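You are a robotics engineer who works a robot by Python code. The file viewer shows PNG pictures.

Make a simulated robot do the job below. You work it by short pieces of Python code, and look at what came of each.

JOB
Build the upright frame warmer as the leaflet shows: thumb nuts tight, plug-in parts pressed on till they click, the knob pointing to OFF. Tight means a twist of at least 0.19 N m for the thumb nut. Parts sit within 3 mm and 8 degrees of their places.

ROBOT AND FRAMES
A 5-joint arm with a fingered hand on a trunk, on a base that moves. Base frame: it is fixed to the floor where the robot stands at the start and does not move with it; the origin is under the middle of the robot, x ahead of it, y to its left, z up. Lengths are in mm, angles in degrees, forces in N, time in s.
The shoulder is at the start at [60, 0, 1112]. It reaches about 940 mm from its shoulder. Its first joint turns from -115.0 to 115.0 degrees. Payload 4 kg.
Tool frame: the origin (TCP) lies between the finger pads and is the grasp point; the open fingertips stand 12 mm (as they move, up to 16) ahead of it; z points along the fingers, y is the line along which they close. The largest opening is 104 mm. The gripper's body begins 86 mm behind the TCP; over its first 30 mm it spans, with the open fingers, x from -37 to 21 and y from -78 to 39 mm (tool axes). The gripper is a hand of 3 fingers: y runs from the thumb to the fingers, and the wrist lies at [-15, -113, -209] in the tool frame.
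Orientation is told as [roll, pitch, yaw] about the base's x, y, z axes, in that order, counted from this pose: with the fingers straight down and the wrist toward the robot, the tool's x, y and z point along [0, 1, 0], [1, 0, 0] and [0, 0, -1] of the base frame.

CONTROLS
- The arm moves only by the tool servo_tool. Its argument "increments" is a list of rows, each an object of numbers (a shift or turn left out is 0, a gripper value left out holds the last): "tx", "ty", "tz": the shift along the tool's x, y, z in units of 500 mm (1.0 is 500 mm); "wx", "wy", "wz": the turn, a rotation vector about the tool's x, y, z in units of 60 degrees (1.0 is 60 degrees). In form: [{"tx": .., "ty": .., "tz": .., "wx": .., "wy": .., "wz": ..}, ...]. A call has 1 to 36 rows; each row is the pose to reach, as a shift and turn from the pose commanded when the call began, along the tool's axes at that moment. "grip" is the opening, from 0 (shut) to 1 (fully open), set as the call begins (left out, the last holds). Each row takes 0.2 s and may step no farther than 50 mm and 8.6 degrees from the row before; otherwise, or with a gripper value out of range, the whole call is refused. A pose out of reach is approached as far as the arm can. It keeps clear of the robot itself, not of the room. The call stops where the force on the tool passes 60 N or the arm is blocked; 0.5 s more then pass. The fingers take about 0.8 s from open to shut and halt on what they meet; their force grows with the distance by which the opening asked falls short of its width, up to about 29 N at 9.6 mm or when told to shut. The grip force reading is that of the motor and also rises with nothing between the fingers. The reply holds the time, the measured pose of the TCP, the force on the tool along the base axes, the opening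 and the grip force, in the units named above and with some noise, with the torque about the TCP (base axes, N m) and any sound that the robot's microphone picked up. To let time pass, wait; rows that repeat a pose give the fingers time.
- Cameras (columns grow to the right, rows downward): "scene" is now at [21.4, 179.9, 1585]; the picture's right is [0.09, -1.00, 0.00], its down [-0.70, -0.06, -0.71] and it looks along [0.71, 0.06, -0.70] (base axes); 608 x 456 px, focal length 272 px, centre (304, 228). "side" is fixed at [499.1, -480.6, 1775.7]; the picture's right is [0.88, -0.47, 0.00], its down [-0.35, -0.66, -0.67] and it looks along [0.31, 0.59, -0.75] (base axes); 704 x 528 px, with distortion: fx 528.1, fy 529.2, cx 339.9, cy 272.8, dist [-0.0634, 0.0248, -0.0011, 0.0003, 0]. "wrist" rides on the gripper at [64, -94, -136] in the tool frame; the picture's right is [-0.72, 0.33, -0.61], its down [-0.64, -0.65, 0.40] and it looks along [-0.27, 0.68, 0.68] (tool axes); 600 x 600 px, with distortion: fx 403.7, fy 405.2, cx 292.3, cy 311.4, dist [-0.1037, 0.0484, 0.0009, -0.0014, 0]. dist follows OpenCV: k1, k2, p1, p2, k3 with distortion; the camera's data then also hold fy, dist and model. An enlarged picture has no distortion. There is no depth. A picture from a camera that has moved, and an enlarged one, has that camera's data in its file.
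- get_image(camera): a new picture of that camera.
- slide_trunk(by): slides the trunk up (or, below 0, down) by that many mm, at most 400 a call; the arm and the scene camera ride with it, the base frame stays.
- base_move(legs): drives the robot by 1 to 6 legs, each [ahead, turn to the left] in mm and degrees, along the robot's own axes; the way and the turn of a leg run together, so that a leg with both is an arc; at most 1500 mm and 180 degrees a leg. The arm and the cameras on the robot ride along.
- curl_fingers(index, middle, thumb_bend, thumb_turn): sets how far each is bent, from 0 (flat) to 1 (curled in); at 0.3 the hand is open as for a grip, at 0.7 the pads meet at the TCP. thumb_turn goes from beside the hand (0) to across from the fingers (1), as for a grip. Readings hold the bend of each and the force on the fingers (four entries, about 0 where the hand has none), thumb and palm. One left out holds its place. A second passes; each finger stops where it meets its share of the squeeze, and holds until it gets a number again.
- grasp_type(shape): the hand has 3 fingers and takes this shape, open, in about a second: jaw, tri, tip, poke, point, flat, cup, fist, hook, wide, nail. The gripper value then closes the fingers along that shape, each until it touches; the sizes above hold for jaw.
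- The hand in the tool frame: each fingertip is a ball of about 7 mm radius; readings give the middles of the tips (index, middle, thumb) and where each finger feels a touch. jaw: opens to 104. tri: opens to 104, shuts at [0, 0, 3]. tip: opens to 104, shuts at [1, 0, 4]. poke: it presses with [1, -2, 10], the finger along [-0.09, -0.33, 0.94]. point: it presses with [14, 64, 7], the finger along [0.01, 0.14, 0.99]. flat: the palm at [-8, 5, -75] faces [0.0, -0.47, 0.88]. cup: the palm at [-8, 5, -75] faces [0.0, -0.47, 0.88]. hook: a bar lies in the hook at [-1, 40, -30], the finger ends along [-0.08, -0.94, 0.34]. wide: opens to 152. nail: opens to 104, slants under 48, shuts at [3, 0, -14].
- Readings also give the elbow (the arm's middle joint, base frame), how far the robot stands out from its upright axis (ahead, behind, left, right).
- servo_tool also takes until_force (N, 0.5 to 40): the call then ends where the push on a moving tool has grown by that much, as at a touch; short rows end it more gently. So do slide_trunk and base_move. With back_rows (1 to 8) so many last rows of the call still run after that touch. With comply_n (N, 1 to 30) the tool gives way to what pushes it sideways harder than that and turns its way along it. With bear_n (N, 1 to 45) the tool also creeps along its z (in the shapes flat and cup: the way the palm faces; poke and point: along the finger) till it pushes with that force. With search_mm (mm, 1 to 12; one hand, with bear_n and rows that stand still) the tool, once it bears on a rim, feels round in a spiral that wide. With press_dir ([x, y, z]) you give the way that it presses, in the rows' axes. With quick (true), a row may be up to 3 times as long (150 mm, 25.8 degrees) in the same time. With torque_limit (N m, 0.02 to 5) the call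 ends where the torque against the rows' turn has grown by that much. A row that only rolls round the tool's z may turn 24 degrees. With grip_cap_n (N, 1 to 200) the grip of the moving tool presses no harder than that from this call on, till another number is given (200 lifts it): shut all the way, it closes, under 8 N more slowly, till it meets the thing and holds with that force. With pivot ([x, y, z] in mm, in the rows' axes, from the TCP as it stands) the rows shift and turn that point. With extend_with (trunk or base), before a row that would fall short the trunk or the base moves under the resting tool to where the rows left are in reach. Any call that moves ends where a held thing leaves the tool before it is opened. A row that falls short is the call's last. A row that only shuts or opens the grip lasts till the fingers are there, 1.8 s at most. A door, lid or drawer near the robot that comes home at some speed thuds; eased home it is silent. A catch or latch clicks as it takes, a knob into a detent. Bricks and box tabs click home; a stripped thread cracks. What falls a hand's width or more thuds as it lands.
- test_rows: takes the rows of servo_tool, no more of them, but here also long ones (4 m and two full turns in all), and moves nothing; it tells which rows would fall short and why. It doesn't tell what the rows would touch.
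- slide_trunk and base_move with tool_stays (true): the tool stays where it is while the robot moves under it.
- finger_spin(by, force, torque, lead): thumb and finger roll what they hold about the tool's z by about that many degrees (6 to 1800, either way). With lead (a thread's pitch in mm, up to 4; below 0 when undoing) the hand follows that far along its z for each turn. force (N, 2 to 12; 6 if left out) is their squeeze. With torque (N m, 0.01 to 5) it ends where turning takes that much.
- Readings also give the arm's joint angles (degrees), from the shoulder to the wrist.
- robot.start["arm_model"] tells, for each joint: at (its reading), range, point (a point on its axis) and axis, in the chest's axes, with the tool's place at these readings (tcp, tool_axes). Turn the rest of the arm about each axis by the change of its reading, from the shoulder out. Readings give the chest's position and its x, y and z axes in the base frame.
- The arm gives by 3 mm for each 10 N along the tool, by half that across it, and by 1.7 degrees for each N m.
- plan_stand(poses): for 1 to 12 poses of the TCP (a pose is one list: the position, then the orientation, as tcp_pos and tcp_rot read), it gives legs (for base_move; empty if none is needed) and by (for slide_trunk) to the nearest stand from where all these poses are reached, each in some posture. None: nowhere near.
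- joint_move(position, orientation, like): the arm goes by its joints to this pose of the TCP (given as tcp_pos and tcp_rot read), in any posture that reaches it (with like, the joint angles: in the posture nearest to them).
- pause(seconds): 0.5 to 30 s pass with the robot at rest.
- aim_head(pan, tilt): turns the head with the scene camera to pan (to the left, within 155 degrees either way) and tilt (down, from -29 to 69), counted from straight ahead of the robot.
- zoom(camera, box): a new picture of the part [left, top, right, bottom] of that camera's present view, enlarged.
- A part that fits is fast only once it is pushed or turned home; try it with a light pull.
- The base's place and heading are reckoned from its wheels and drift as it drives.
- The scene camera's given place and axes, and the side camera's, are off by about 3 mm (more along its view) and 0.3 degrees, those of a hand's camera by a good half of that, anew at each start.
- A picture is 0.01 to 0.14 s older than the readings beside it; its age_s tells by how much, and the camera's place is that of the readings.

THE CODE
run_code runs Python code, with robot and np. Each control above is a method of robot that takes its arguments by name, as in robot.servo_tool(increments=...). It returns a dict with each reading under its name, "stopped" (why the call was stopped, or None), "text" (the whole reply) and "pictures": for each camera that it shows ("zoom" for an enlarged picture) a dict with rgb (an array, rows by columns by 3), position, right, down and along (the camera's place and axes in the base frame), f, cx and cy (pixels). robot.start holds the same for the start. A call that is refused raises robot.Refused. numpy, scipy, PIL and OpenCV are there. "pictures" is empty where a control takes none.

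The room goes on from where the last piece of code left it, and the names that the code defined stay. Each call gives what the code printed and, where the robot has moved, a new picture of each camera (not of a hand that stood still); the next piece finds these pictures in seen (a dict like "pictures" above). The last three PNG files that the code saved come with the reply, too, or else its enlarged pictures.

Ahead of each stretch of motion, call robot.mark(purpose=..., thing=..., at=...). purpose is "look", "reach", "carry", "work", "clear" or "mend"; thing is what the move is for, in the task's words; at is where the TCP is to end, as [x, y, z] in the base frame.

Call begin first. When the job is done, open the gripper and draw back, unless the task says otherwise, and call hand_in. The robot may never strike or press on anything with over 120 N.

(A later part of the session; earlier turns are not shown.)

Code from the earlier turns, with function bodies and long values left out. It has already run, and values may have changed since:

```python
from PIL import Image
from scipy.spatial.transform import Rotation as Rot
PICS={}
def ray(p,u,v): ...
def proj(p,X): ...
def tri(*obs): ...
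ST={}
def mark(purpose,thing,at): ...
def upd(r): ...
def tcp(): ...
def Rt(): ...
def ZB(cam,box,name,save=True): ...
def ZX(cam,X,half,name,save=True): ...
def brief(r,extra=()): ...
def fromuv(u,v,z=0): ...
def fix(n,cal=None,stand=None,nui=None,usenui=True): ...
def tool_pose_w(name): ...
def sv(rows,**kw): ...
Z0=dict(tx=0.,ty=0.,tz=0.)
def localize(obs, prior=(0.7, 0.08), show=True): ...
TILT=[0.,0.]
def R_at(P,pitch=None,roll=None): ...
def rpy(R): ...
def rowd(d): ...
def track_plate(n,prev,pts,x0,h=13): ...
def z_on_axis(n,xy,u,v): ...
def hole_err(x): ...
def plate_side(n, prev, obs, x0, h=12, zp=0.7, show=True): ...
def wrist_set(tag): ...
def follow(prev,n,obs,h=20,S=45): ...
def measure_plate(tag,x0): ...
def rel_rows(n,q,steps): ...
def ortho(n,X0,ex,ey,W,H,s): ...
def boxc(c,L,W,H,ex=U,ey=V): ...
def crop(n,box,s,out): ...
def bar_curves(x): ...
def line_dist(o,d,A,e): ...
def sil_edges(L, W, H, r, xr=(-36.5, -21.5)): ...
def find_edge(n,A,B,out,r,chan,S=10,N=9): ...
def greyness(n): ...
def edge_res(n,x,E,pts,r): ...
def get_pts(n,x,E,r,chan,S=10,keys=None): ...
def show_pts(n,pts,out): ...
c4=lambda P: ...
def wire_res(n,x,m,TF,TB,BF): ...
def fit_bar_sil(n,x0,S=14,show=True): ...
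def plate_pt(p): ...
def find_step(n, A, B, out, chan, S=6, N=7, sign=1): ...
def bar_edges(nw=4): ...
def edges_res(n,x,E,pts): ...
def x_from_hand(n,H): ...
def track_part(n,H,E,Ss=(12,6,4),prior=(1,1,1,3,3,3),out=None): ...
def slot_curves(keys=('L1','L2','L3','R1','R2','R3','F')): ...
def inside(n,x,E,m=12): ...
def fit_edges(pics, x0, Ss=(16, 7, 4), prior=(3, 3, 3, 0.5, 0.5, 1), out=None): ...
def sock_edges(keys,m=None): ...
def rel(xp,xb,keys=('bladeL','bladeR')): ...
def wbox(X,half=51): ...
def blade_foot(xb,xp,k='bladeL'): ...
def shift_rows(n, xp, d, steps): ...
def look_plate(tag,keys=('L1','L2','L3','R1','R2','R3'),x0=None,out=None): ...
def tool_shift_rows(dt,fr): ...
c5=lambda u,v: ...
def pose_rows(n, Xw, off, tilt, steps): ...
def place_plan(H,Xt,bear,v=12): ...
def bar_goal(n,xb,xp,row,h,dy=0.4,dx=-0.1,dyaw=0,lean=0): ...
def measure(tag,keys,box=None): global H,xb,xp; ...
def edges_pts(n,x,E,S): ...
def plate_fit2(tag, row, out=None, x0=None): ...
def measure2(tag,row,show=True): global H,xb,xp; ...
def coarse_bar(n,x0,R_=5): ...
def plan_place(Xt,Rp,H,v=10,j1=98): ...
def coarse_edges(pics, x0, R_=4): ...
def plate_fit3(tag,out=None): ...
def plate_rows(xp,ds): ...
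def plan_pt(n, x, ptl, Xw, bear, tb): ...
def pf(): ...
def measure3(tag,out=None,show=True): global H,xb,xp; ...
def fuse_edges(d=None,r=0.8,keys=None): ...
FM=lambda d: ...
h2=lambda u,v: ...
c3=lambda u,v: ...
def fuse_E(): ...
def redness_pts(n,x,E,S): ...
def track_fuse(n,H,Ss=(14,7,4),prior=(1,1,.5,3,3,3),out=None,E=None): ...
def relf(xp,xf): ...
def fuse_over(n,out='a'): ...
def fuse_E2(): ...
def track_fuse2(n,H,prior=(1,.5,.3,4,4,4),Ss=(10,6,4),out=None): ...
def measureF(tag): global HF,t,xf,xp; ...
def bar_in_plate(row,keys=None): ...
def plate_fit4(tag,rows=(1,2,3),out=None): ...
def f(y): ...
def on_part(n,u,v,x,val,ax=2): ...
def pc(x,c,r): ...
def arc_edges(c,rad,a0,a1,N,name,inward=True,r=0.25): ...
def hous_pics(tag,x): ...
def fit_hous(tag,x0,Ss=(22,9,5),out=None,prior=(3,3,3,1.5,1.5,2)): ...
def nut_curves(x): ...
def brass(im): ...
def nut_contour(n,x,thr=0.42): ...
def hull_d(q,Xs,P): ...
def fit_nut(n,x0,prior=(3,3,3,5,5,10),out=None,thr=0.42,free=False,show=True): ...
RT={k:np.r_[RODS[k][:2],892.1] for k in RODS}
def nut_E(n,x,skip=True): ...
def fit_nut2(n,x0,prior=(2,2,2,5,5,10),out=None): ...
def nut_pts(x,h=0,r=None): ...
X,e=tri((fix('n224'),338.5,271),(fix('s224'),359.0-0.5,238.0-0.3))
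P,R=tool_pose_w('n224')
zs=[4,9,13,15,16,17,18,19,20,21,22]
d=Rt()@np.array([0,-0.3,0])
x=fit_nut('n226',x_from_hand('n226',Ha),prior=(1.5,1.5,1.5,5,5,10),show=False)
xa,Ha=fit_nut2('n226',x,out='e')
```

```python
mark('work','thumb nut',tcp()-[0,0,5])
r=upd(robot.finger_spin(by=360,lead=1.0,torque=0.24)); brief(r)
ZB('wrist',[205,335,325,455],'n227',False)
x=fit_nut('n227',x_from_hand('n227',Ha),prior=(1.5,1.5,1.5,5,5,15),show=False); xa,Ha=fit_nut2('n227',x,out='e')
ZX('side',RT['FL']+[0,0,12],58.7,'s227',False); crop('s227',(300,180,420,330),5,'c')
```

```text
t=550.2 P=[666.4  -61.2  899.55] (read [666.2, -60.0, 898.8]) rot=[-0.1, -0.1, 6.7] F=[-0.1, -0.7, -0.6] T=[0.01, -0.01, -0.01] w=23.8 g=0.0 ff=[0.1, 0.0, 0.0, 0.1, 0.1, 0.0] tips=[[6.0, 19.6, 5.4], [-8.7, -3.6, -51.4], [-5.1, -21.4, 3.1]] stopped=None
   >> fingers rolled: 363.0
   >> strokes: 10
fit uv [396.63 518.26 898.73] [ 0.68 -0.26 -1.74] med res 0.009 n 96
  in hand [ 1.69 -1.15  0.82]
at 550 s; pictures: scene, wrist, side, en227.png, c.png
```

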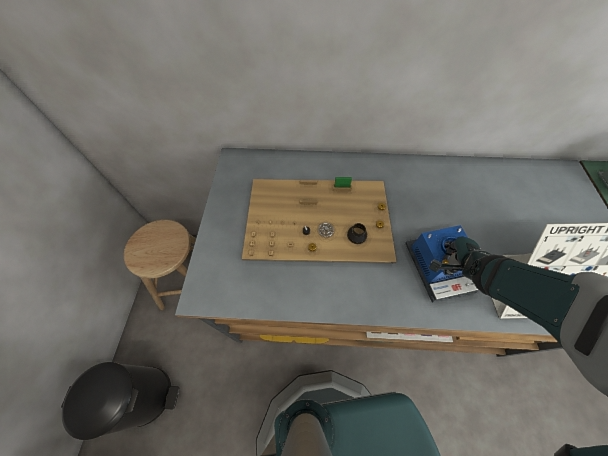

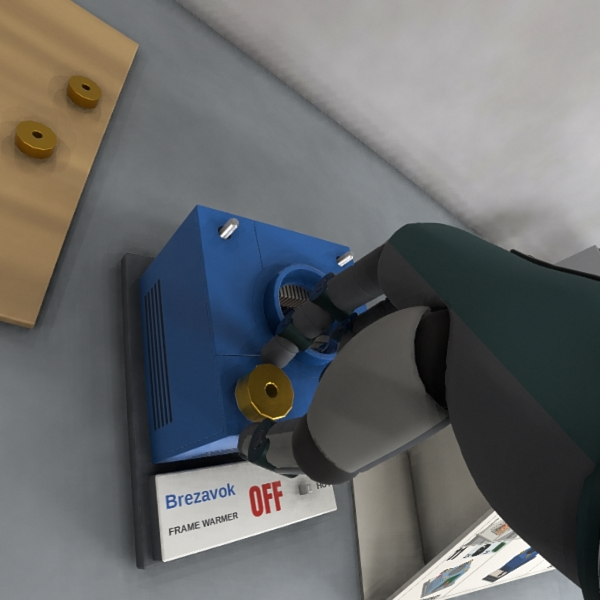

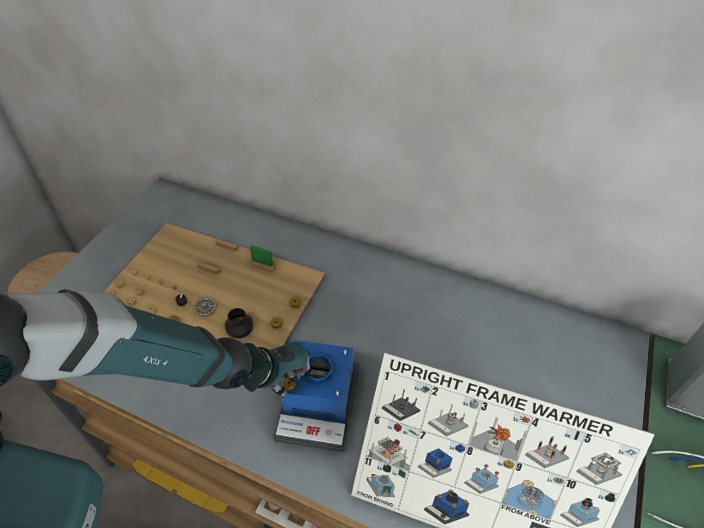

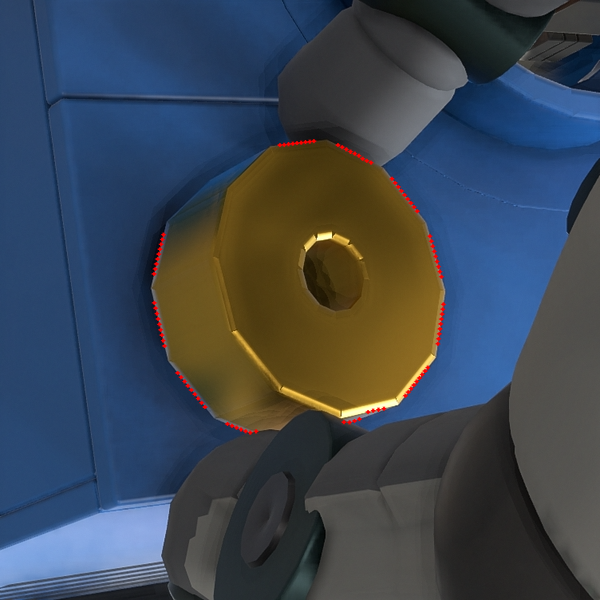

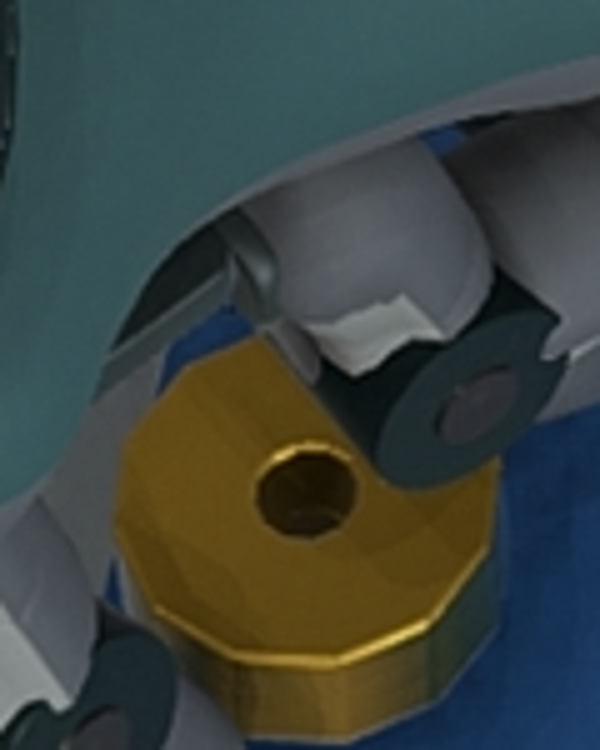

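```python
r=upd(robot.finger_spin(by=1080,lead=1.0,torque=0.24)); brief(r)
ZB('wrist',[205,335,325,455],'n228',False)
x=fit_nut('n228',x_from_hand('n228',Ha),prior=(1.5,1.5,1.5,2,2,15),show=False); xa,Ha=fit_nut2('n228',x,out='e')
ZX('side',RT['FL']+[0,0,12],58.7,'s228',False); crop('s228',(300,180,420,330),5,'c')
```

```text
t=594.9 P=[666.23 -61.48 896.14] (read [666.3, -60.2, 896.6]) rot=[-0.1, -0.2, 6.7] F=[-0.3, -0.1, 2.8] T=[0.01, -0.02, 0.02] w=18.1 g=9.1 ff=[10.0, 0.0, 0.0, 0.0, 8.2, 0.0] tips=[[-0.1, 16.8, 4.0], [-7.5, -3.2, -58.1], [-0.6, -17.8, 2.9]] stopped=the wrist has no room to roll
   >> mean force: [0.03, -1.18, 3.88]
   >> touch: [[1.9, 13.5, 5.5], -, [2.0, -11.2, 3.3]]
   >> fingers rolled: 744.0
   >> strokes: 19
   >> stopped: the wrist has no room to roll
fit uv [396.61 518.16 896.04] [-0.01  0.14 -1.61] med res 0.01 n 63
  in hand [ 1.92 -1.05  0.09]
at 595 s; pictures: scene, wrist, side, en228.png, c.png
```

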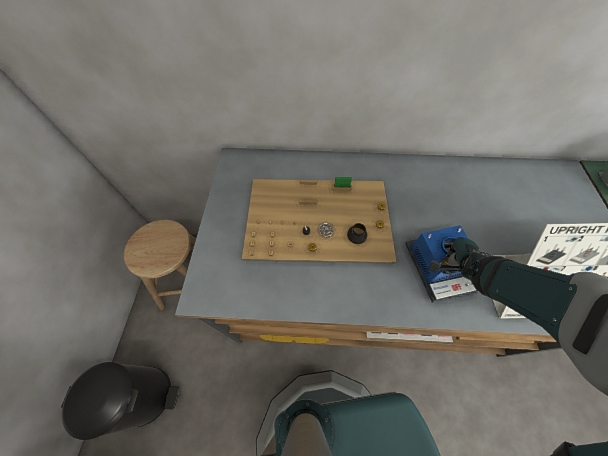

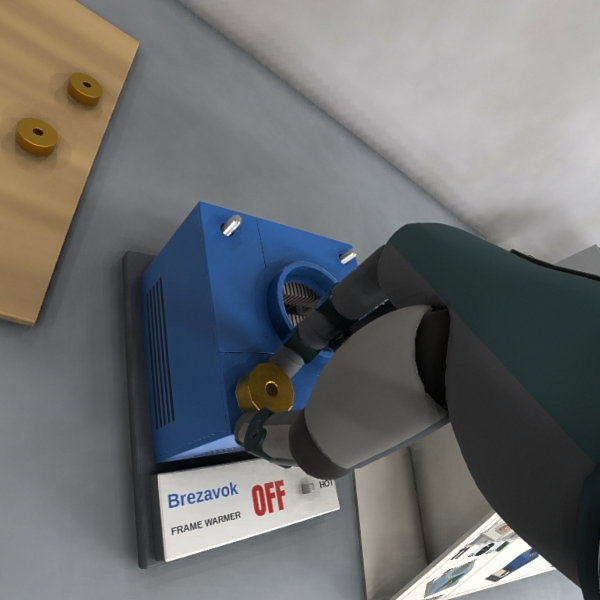

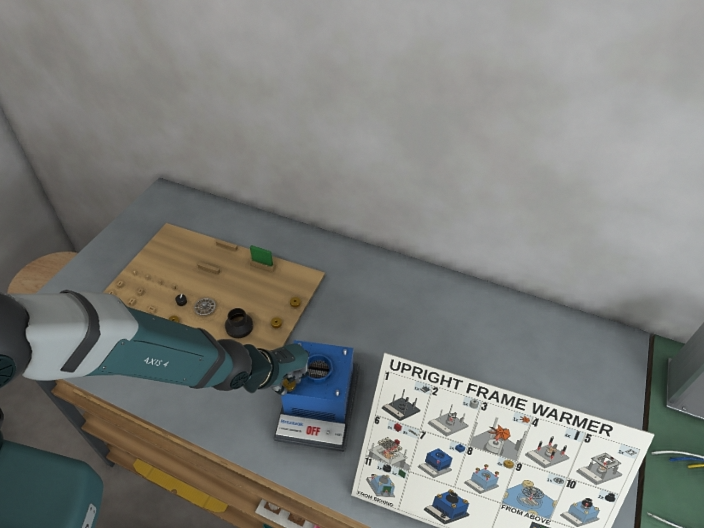

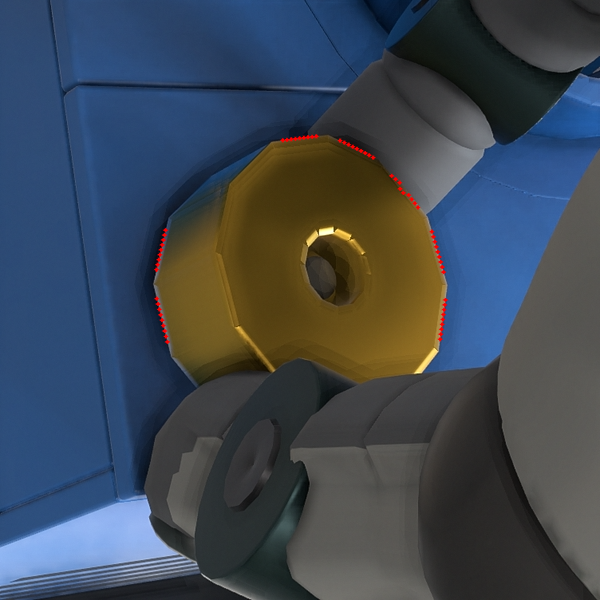

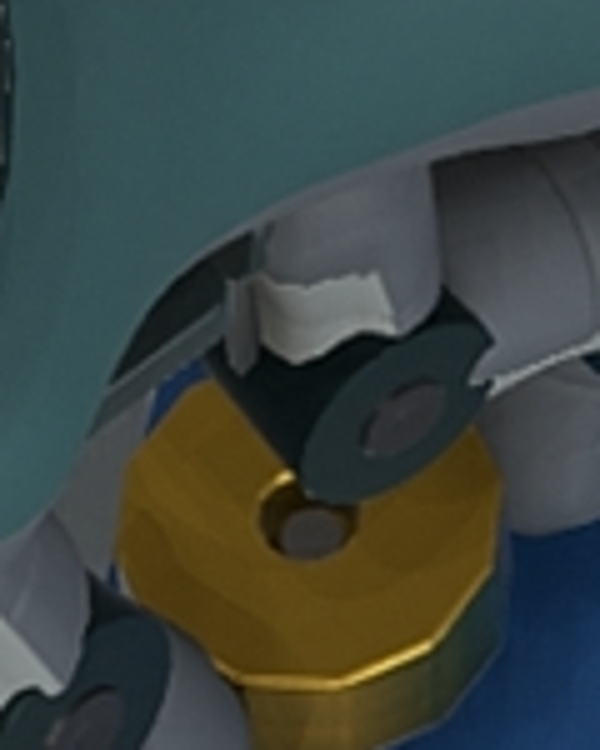

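```python
def z_on_axis(n,u,v,X):
    o,d=ray(fix(n),u,v); t=((X[:2]-o[:2])@d[:2])/(d[:2]@d[:2]); P=o+t*d; return P[2].round(2),np.linalg.norm(P[:2]-X[:2]).round(2)
c5=lambda u,v:((u+.5)/5-.5+300,(v+.5)/5-.5+180)
for n,p in (('s225',(311,472)),('s227',(307,490)),('s228',(309,519)),('s228',(312,532))): print(n,z_on_axis(n,*c5(*p),RT['FL']))
print(z_on_axis('s228',646.5,331.5,RT['FR']))
ZB('wrist',[222,340,322,440],'n228z',True)
ZX('scene',RT['FL'],50.7,'c228',True)
crop('s228',(330,250,400,340),8,'c')
```

```text
s225 (np.float64(901.06), np.float64(0.55))
s227 (np.float64(898.96), np.float64(0.14))
s228 (np.float64(895.4), np.float64(0.01))
s228 (np.float64(893.75), np.float64(0.08))
(np.float64(891.3), np.float64(0.09))
at 595 s; pictures: n228z.png, c228.png, c.png
```

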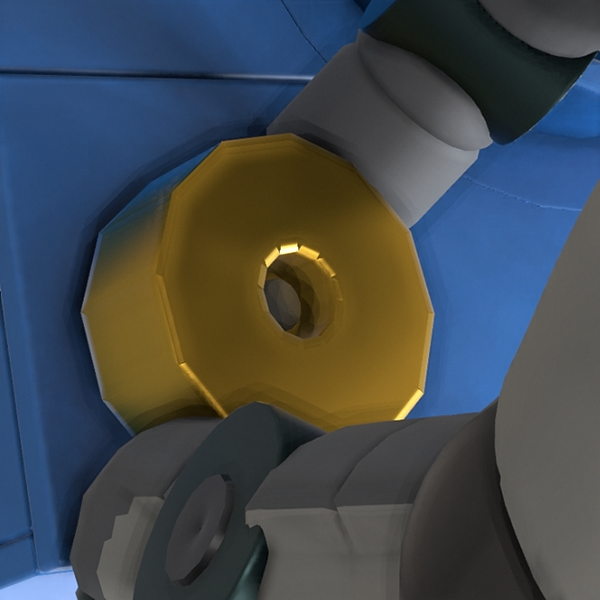

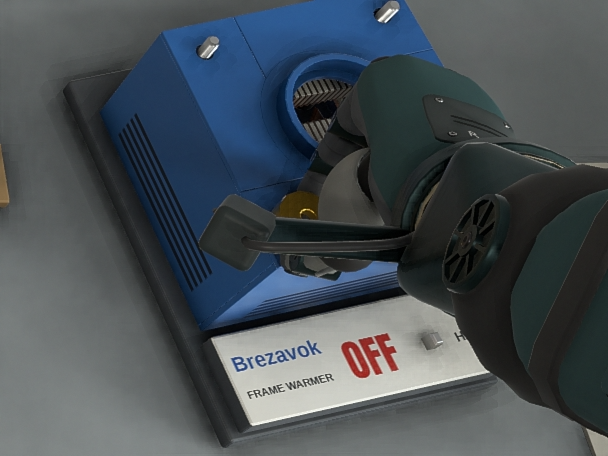

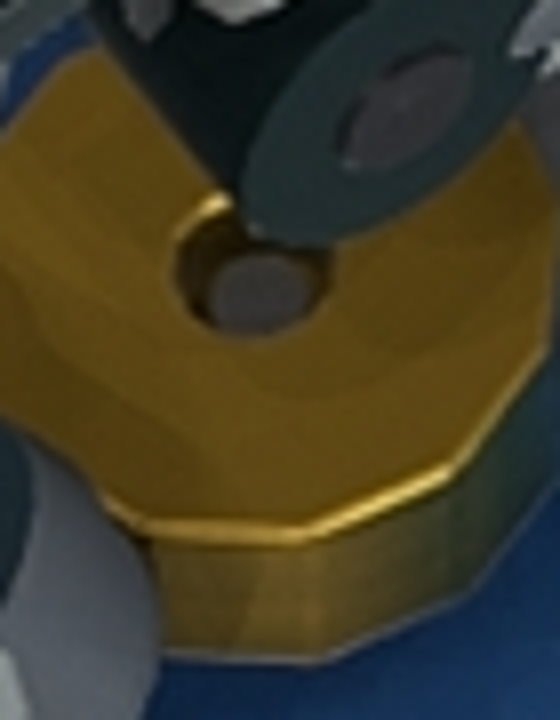

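```python
r=sv([rowd([0,0,1.3])]*3)
r=upd(robot.finger_spin(by=360,lead=0.3,force=12,torque=0.22)); brief(r)
ZB('wrist',[222,340,322,440],'n229',False)
x=fit_nut('n229',x_from_hand('n229',Ha),prior=(1.5,1.5,1.5,2,2,15),show=False); xa,Ha=fit_nut2('n229',x,out='e')
ZX('side',RT['FL']+[0,0,12],58.7,'s229',False); crop('s229',(330,250,400,340),8,'c')
```

```text
t=595.5 P=[665.87 -61.3  897.31] (read [666.3, -60.4, 897.0]) rot=[-0.1, 0.0, 6.7] F=[-1.1, 0.1, 0.3] T=[0.0, 0.01, 0.01] w=18.0 g=8.1 ff=[7.7, 0.1, 0.0, 0.0, 7.9, 0.0] tips=[[-0.1, 16.8, 4.0], [-7.5, -3.2, -58.1], [-0.6, -17.8, 2.9]] stopped=None
   >> mean force: [0.08, -0.82, -0.03]
   >> touch: [[1.9, 11.7, 3.8], -, [0.9, -12.3, 3.8]]
t=605.5 P=[666.83 -62.2  896.13] (read [667.5, -61.5, 896.9]) rot=[-0.1, -0.2, 6.7] F=[-1.3, -1.0, 3.3] T=[0.03, -0.01, -0.02] w=15.9 g=9.5 ff=[12.1, 0.1, 0.1, 0.0, 9.4, 0.1] tips=[[0.4, 14.8, 3.8], [-7.9, -2.2, -59.2], [0.1, -19.2, 2.8]] stopped=the wrist has no room to roll
   >> mean force: [0.17, -1.15, 3.96]
   >> touch: [[2.2, 11.6, 5.4], -, [-0.1, -14.2, 2.7]]
   >> fingers rolled: 63.0
   >> strokes: 2
   >> stopped: the wrist has no room to roll
fit uv [394.53 517.84 895.41] [ 0.44 -0.63 -8.76] med res 0.011 n 76
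  in hand [ 4.45 -2.73  0.7 ]
at 605 s; pictures: scene, wrist, side, en229.png, c.png
```

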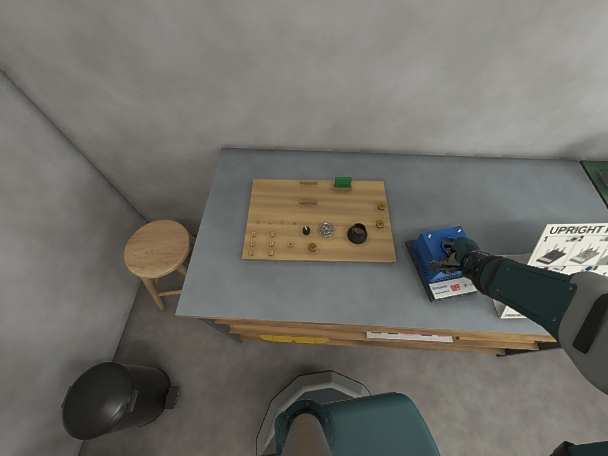

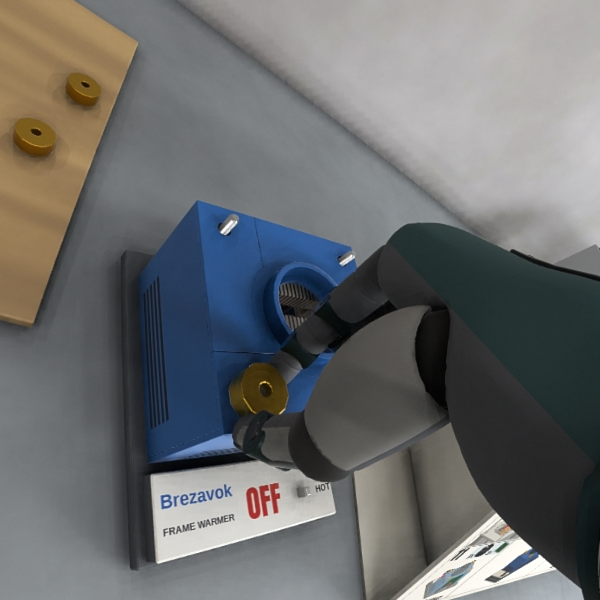

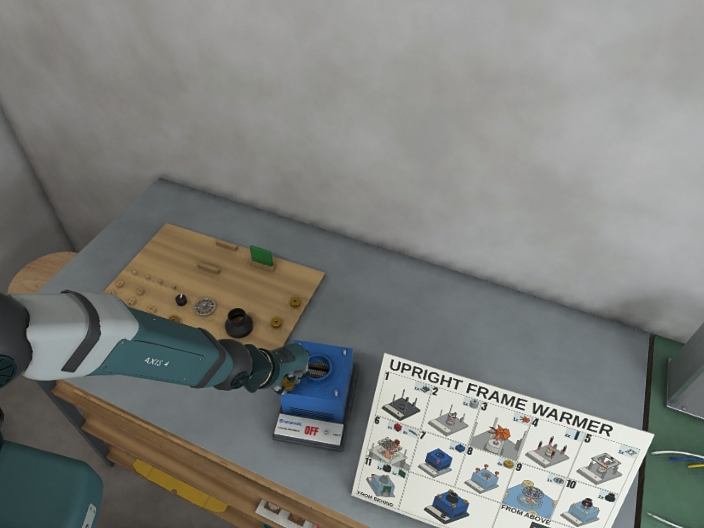

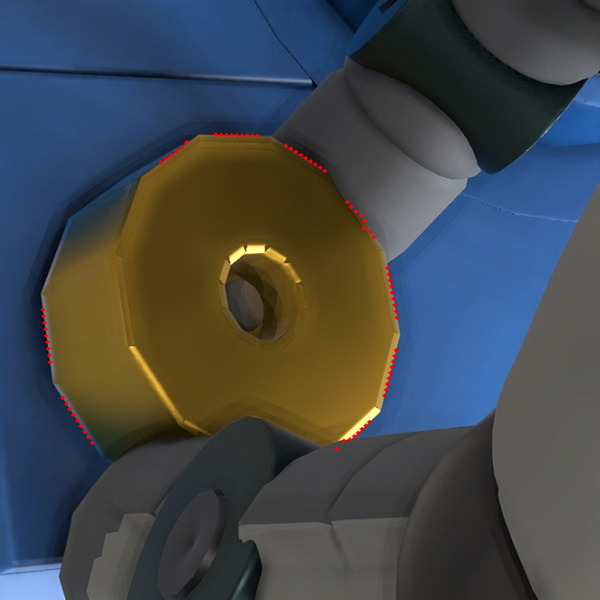

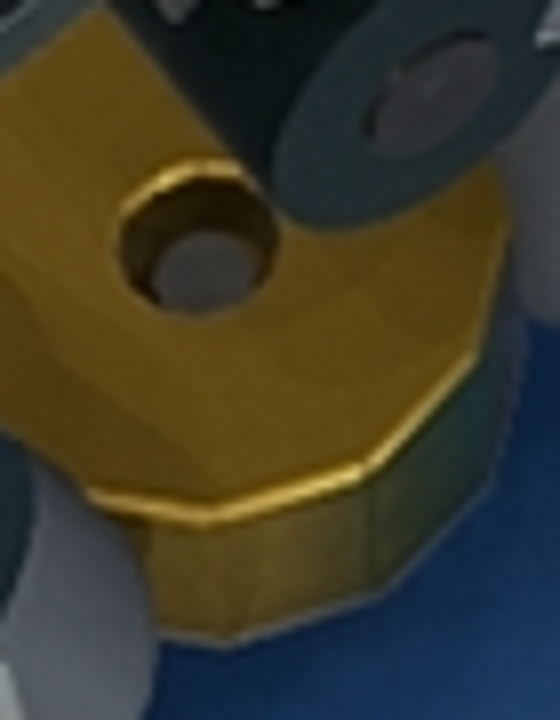

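```python
def turn_rows(steps,off=(1.1,-0.3,3.7),pitch=None):
    # steps: (roll, shift xyz in odom); the tool point off keeps its place but for the shift
    P0=tcp(); pt=TILT[1] if pitch is None else pitch; Ra=R_at(P0); X=P0+Ra@np.array(off,float); rows=[]
    for ro,d in steps:
        P=P0.copy()
        for i in range(4): Rb=R_at(P,pitch=pt,roll=ro); P=X+np.array(d,float)-Rb@np.array(off,float)
        t=Ra.T@(P-P0)/500; w=np.degrees(Rot.from_matrix(Ra.T@Rb).as_rotvec())/60
        rows.append(dict(tx=float(t[0]),ty=float(t[1]),tz=float(t[2]),wx=float(w[0]),wy=float(w[1]),wz=float(w[2])))
    return rows
for ro in (-12,-6,6,12,18): print(ro,rpy(R_at(tcp(),0,ro)))
print(robot.test_rows(increments=turn_rows([(r_,[0,0,0]) for r_ in (-4,-8,-12,-8,-4,0,4,8,12,16,20)]))['text'])
for n in ('s228','s229'): Image.fromarray(PICS[n]['rgb']).save(n+'.png')
```

```text
-12 [-12.     0.    23.33]
-6 [-6.    0.   15.14]
6 [ 6.    0.   -1.92]
12 [12.    0.   -9.97]
18 [ 18.     0.   -17.27]
every row is in reach
fingertips at the last pose, as now bent (base frame): [[680.0, -65.0, 892.0], [655.0, -87.0, 948.0], [649.0, -54.0, 892.0]]
at 605 s; pictures: scene, wrist, side, s228.png, s229.png
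```

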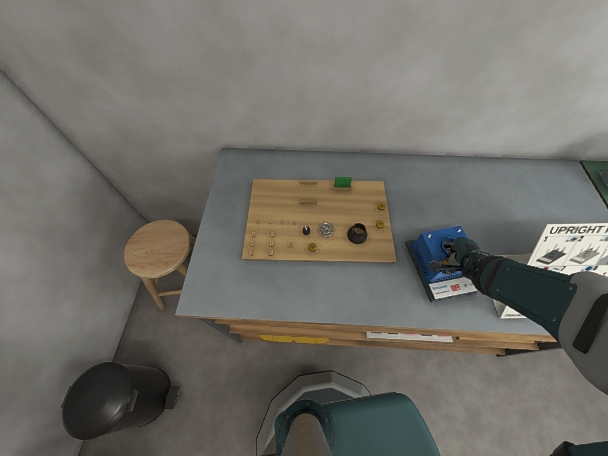

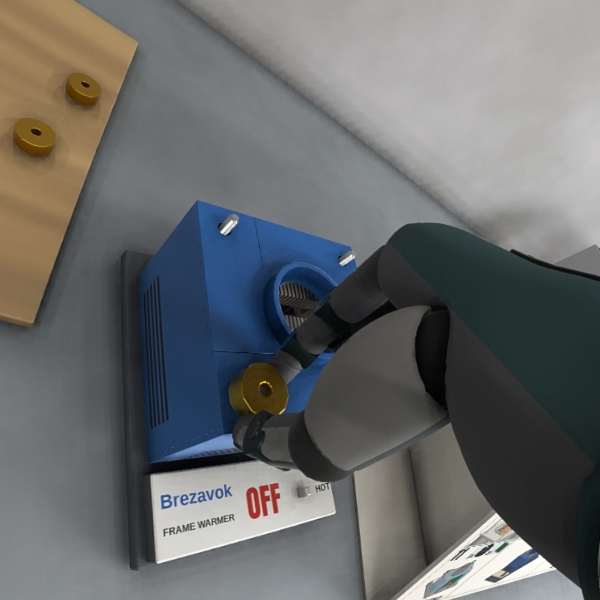

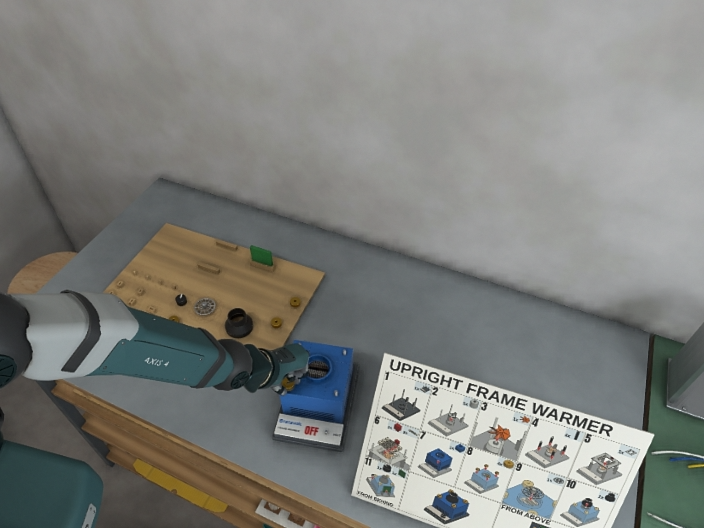

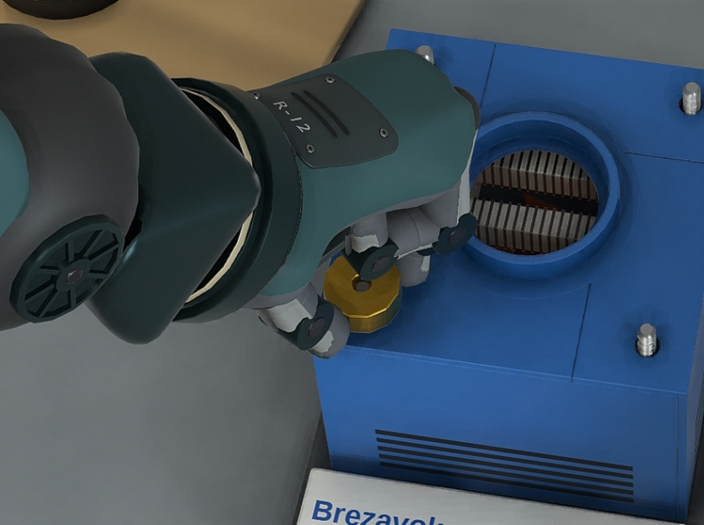

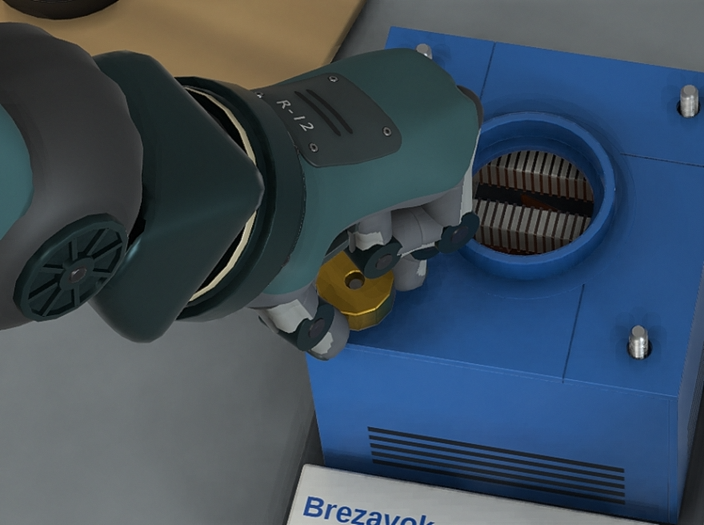

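```python
mark('work','thumb nut',tcp())
d=Rt()@np.array([3.25,-2.1,0]); d[2]=1.5
r=sv(turn_rows([(0,[0,0,0.8]),(-3,d*0.6),(-6,d),(-6,d)]),grip=0.30); TILT[0]=-6.0
r=sv([Z0]*3,grip=0,grip_cap_n=200)
ZB('wrist',[222,340,322,440],'n230',False)
x=fit_nut('n230',xa,prior=(1.5,1.5,1.5,2,2,5),show=False); xa,Ha=fit_nut2('n230',x,out='e')
```

```text
t=607.0 P=[663.75 -57.81 896.36] (read [664.5, -56.9, 898.5]) rot=[-5.9, -0.1, 15.5] F=[0.0, 0.2, -0.4] T=[0.03, 0.02, 0.03] w=29.5 g=0.0 ff=[0.1, 0.0, 0.1, 0.1, 0.0, 0.1] tips=[[-0.2, 23.1, 4.0], [-8.3, -3.9, -48.6], [0.6, -24.6, 2.6]] stopped=None
t=608.8 P=[664.22 -57.53 896.89] (read [665.0, -56.7, 899.0]) rot=[-5.9, -0.1, 15.5] F=[0.0, -1.5, -0.4] T=[0.02, -0.04, 0.0] w=14.4 g=29.0 ff=[27.9, 0.0, 0.1, 0.0, 27.2, 0.1] tips=[[0.1, 15.4, 3.8], [-7.9, -4.7, -55.7], [-0.5, -17.3, 3.0]] stopped=None
   >> mean force: [0.97, 0.02, 0.28]
   >> touch: [[-0.5, 11.8, 3.0], -, [0.1, -11.7, 3.0]]
fit uv [393.6  518.08 894.81] [ 0.64 -0.51 -9.02] med res 0.013 n 53
  in hand [ 0.8 -0.8  2. ]
at 609 s; pictures: scene, wrist, side, en230.png
```

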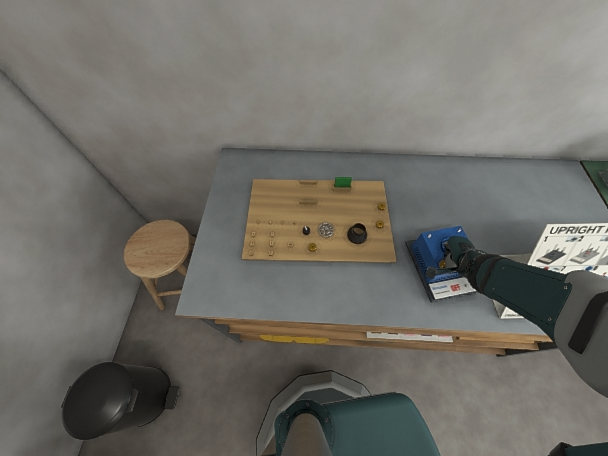

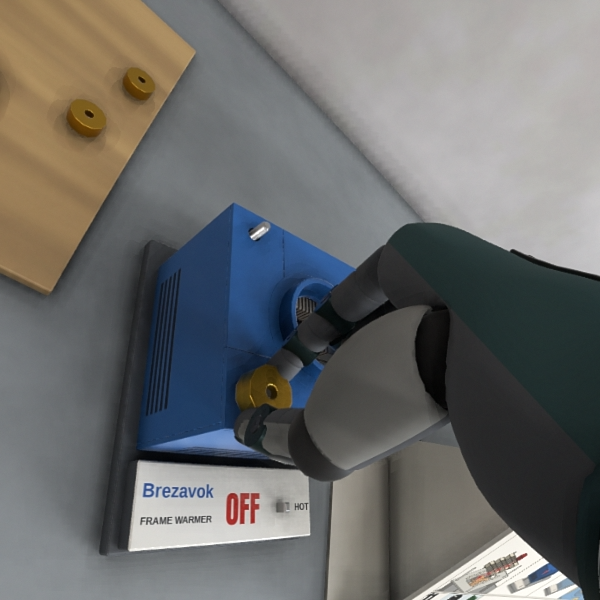

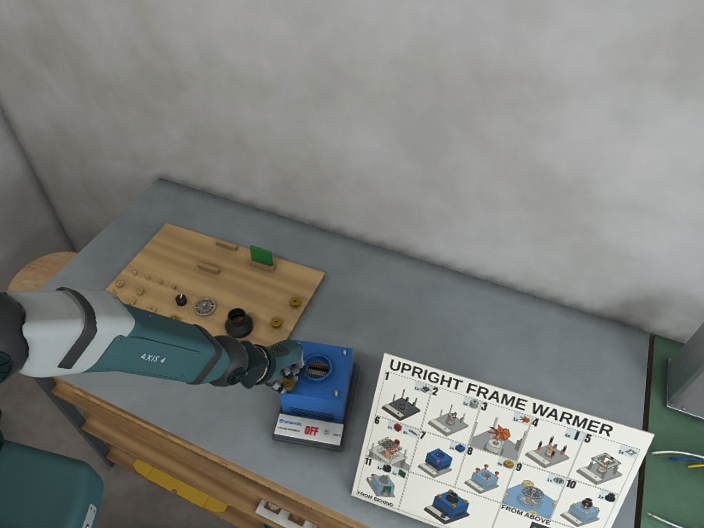

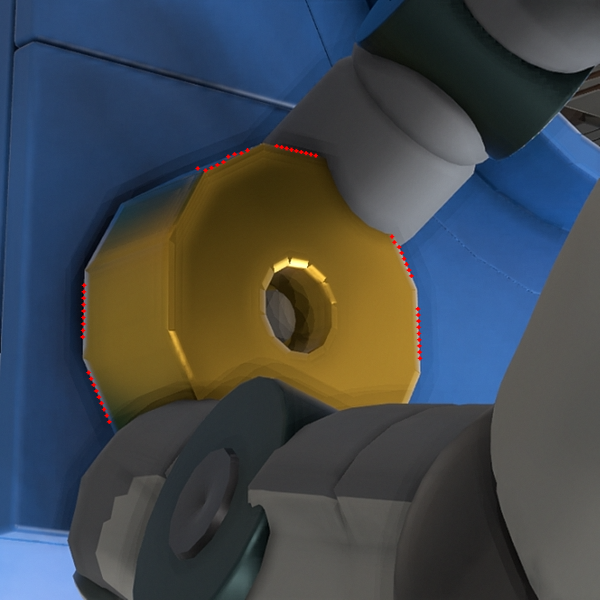

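```python
def tq(n=3):
    T=[ST['ft_torque']]; F=[]
    for i in range(n):
        r=upd(robot.pause(seconds=0.5)); T.append(r['ft_torque']); F.append(r['mean force'])
    print('torque',np.array(T)[:,2],'mean',np.mean(T,0).round(3),'F',np.mean(F,0).round(1),'ff',r['finger forces'],'tips',r['fingertips'],'touch',r.get('touch')); return np.mean(T,0)[2]
OFFN=(0.3,-0.3,3.4)
r=sv(turn_rows([(ro,[0,0,0]) for ro in (-5,-4,-3,-2,-1,0)],OFFN),torque_limit=0.22); TILT[0]=float(r['tcp_rot'][0])
tq(2)
ZB('wrist',[222,340,322,440],'n231',False)
x=fit_nut('n231',xa-[0,0,0,0,0,3],prior=(1.5,1.5,1.5,2,2,5),show=False); xa,Ha=fit_nut2('n231',x,out='e')
ZX('side',RT['FL']+[0,0,12],58.7,'s231',True)
```

```text
t=610.5 P=[665.56 -56.95 897.55] (read [664.0, -57.1, 896.7]) rot=[-0.2, -0.3, 7.1] F=[1.0, 0.9, 0.2] T=[-0.01, -0.07, 0.04] w=14.2 g=29.4 ff=[29.8, 0.0, 0.0, 0.1, 28.4, 0.0] tips=[[0.1, 15.4, 3.8], [-8.2, -3.7, -58.4], [-2.2, -17.1, 3.1]] stopped=None
   >> touch: [[0.3, 12.2, 3.5], -, [-1.8, -11.9, 3.4]]
torque [0.04 0.07 0.1 ] mean [ 0.01 -0.05  0.07] F [ 1.5 -0.1  0.1] ff [28.9, 0.1, 0.1, 0.0, 27.8, 0.0] tips [[0.9, 15.4, 3.8], [-8.2, -3.7, -58.4], [-2.2, -17.1, 3.1]] touch [[-0.9, 12.2, 5.0], None, [-1.0, -11.9, 3.2]]
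fit uv [397.7  521.95 891.31] [ -2.92  -4.05 -11.17] med res 0.032 n 44
  in hand [-1.71  2.92  6.31]
at 611 s; pictures: scene, wrist, side, en231.png, s231.png
```

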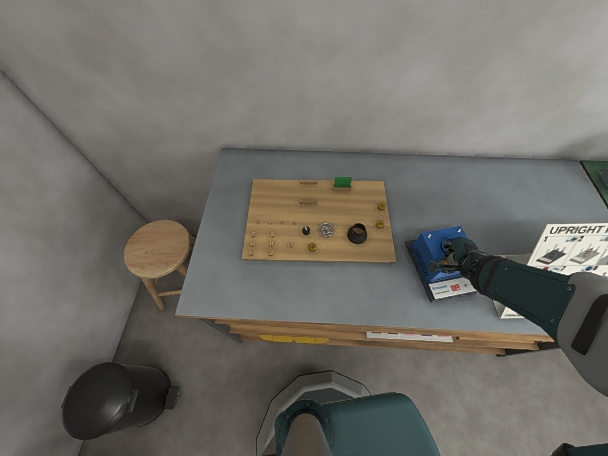

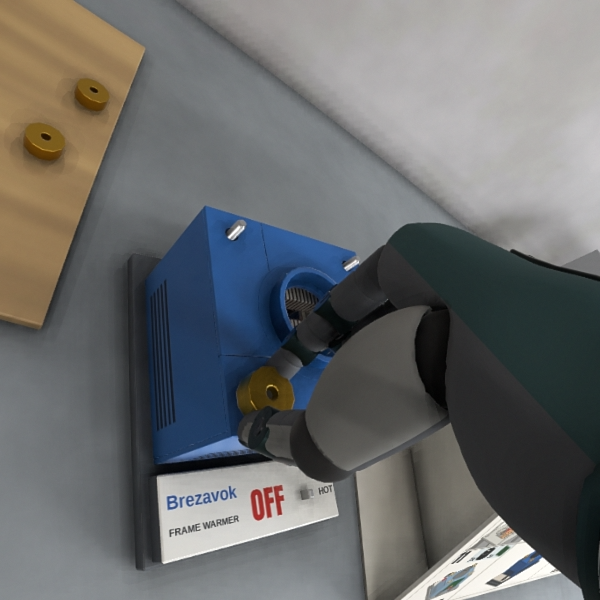

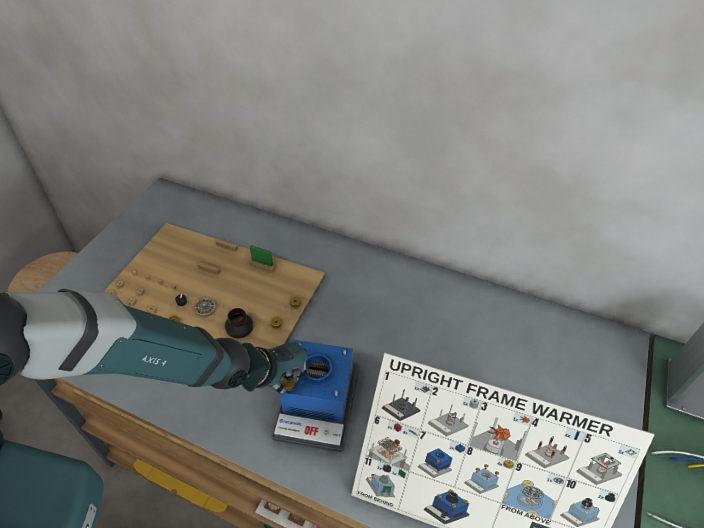

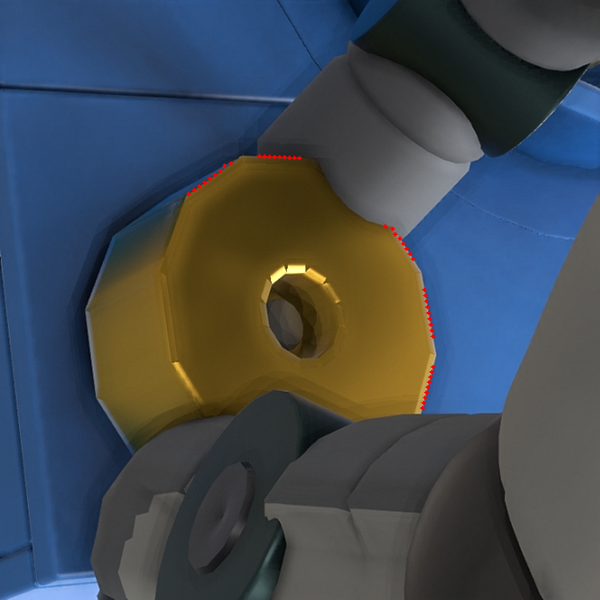

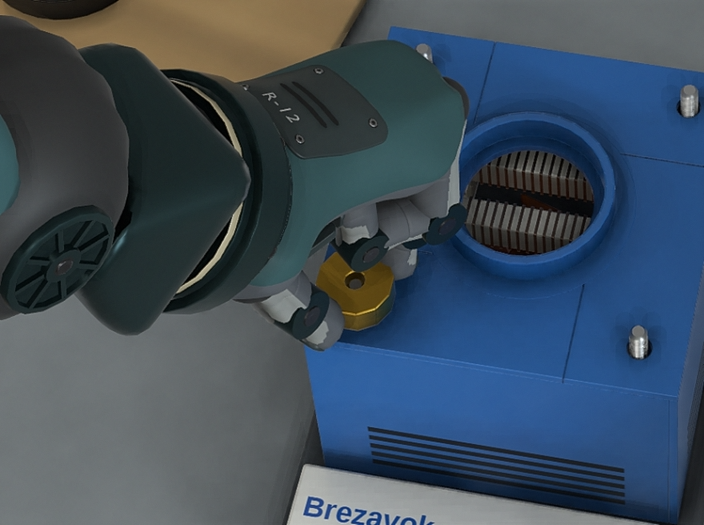

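```python
TILT[0]=0.0
def nut_bear(tag,x0):
    ZB('wrist',[222,340,322,440],tag,False)
    return fit_nut(tag,x0,prior=(1.5,1.5,.3,.3,.3,5))
XNUT=np.r_[fromuv(394,518,894.8),0,0,-9.0]
for tgt in (6,11):
    r=sv(turn_rows([(ro,[0,0,0]) for ro in np.linspace(TILT[0],tgt,6)[1:]],OFFN),torque_limit=0.2); TILT[0]=float(tgt) if not r['stopped'] else float(r['tcp_rot'][0])
    t=tq(2); x=nut_bear('n232_%d'%tgt,XNUT)
    if t>0.22 or r['stopped']: break
Image.fromarray(PICS['n232_%d'%tgt]['rgb']).save('a.png')
ZX('side',RT['FL']+[0,0,12],58.7,'s232',True)
```

```text
t=612.9 P=[664.2  -56.93 897.61] (read [664.0, -57.1, 897.1]) rot=[5.7, -0.3, -1.3] F=[-0.6, -3.0, 0.0] T=[0.01, -0.05, 0.19] w=14.0 g=29.1 ff=[28.6, 0.0, 0.1, 0.0, 29.4, 0.0] tips=[[0.9, 15.4, 3.8], [-8.2, -3.7, -58.4], [-2.2, -17.1, 3.1]] stopped=None
   >> touch: [[0.9, 11.6, 3.4], -, [-0.8, -13.3, 2.9]]
torque [0.19 0.22 0.17] mean [-0.02 -0.04  0.19] F [-0.1 -2.3  0.4] ff [28.1, 0.1, 0.0, 0.0, 28.8, 0.1] tips [[0.9, 15.4, 3.8], [-8.2, -3.7, -58.4], [-1.0, -17.0, 3.8]] touch [[-0.7, 12.3, 4.6], None, [-0.2, -13.0, 2.9]]
nut [650.96  17.16 893.99] tilt [-0.2  0. ] bearing -15.1 [] inliers 118 / 388
t=615.2 P=[664.65 -55.92 898.2 ] (read [664.4, -58.7, 897.5]) rot=[10.8, -0.5, -7.8] F=[1.2, -6.0, -0.3] T=[-0.05, 0.0, 0.22] w=14.3 g=29.1 ff=[29.7, 0.0, 0.1, 0.1, 28.5, 0.1] tips=[[0.9, 15.4, 3.8], [-8.2, -3.7, -58.4], [0.1, -17.0, 2.8]] stopped=None
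   >> touch: [[0.9, 11.1, 4.3], -, [-0.2, -12.9, 3.3]]
torque [0.22 0.2  0.21] mean [-0.03 -0.01  0.21] F [ 1.3 -4.6  0.1] ff [29.2, 0.1, 0.0, 0.0, 28.1, 0.0] tips [[0.8, 15.1, 4.0], [-8.5, -3.6, -59.1], [0.7, -16.9, 3.5]] touch [[0.1, 12.0, 3.9], None, [0.9, -13.0, 3.2]]
nut [651.79  19.21 894.21] tilt [-0.1  0.1] bearing -22.9 [] inliers 133 / 380
at 616 s; pictures: scene, wrist, side, a.png, s232.png
```

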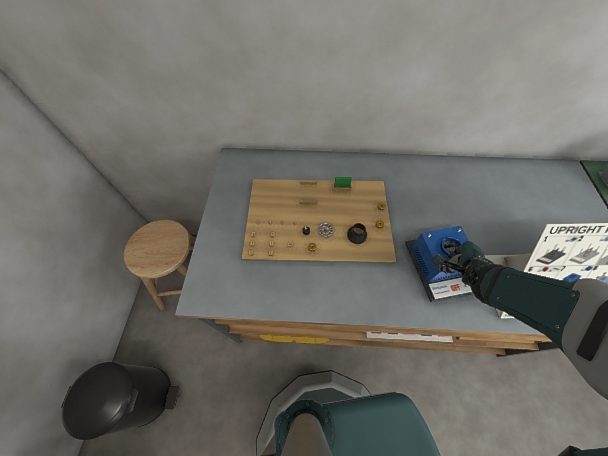

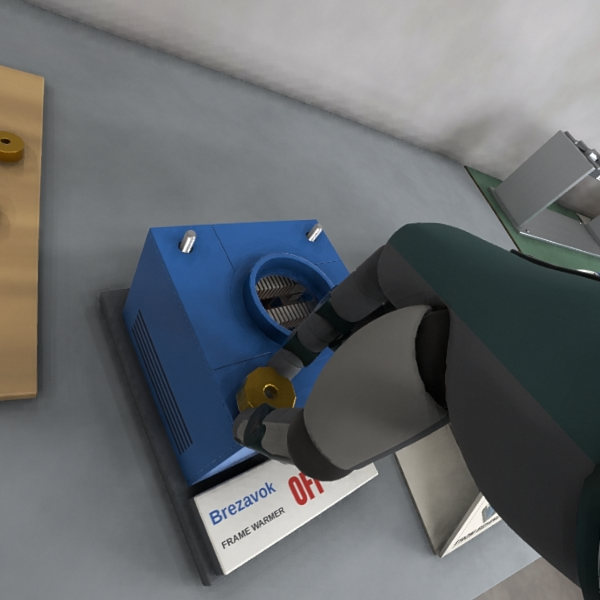

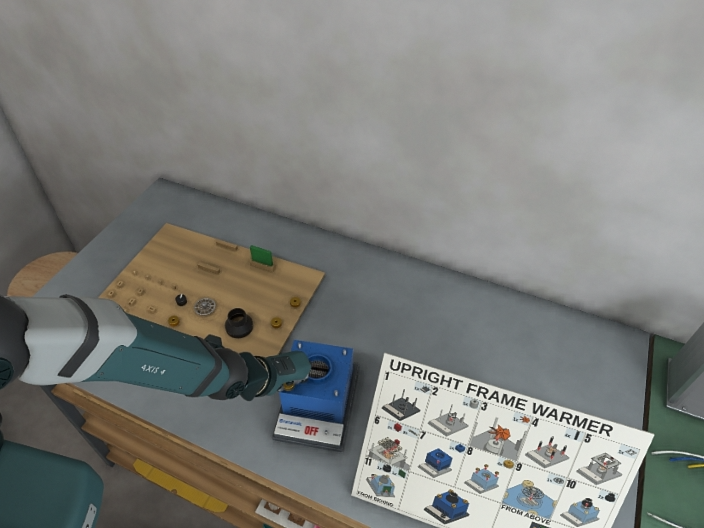

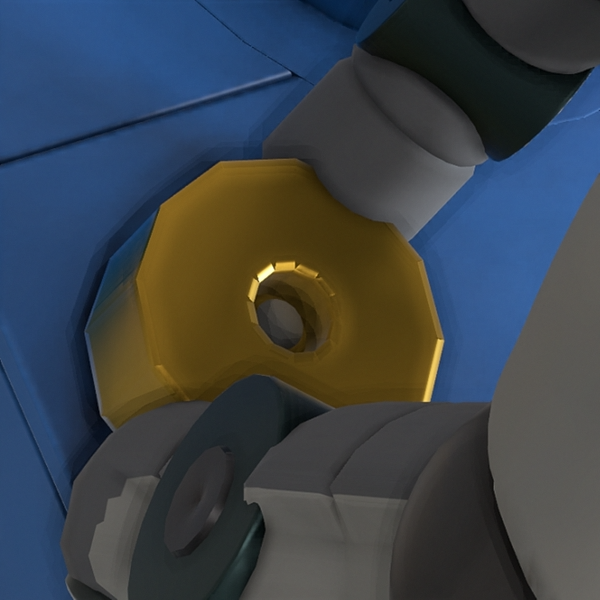

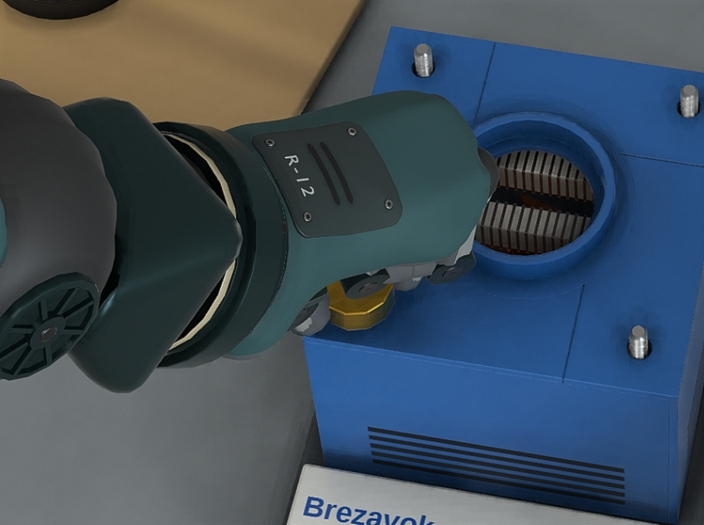

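```python
e=np.array([0.27,-0.96,0])
ros=np.linspace(11,20,7)[1:]
r=sv(turn_rows([(ro,e*(1.0+0.14*(ro-11))) for ro in ros],OFFN),torque_limit=0.12); TILT[0]=20.0 if not r['stopped'] else float(r['tcp_rot'][0])
t=tq(3); x=nut_bear('n233',XNUT-[0,0,0,0,0,25])
Image.fromarray(PICS['n233']['rgb']).save('a.png')
ZX('side',RT['FL']+[0,0,12],58.7,'s233',True)
```

```text
t=617.6 P=[662.85 -61.38 896.37] (read [662.5, -62.2, 896.1]) rot=[19.8, -0.3, -19.1] F=[-3.2, -5.9, -0.3] T=[-0.07, -0.08, 0.16] w=14.4 g=29.4 ff=[23.7, 0.0, 0.0, 0.1, 26.3, 0.1] tips=[[-0.4, 13.6, 4.8], [-8.5, -3.6, -59.1], [4.2, -17.1, 3.5]] stopped=None
   >> touch: [[0.3, 9.6, 4.2], -, [5.0, -12.3, 3.1]]
torque [0.16 0.17 0.1  0.12] mean [-0.06 -0.05  0.14] F [-3.7 -4.5 -0.1] ff [24.0, 0.0, 0.0, 0.0, 26.7, 0.0] tips [[-0.4, 13.6, 4.8], [-8.5, -3.6, -59.1], [2.2, -17.5, 2.5]] touch [[0.7, 9.5, 3.6], None, [4.0, -13.0, 3.1]]
nut [651.36  20.2  894.12] tilt [-0.  -0.1] bearing -28.8 [] inliers 113 / 404
at 619 s; pictures: scene, wrist, side, a.png, s233.png
```

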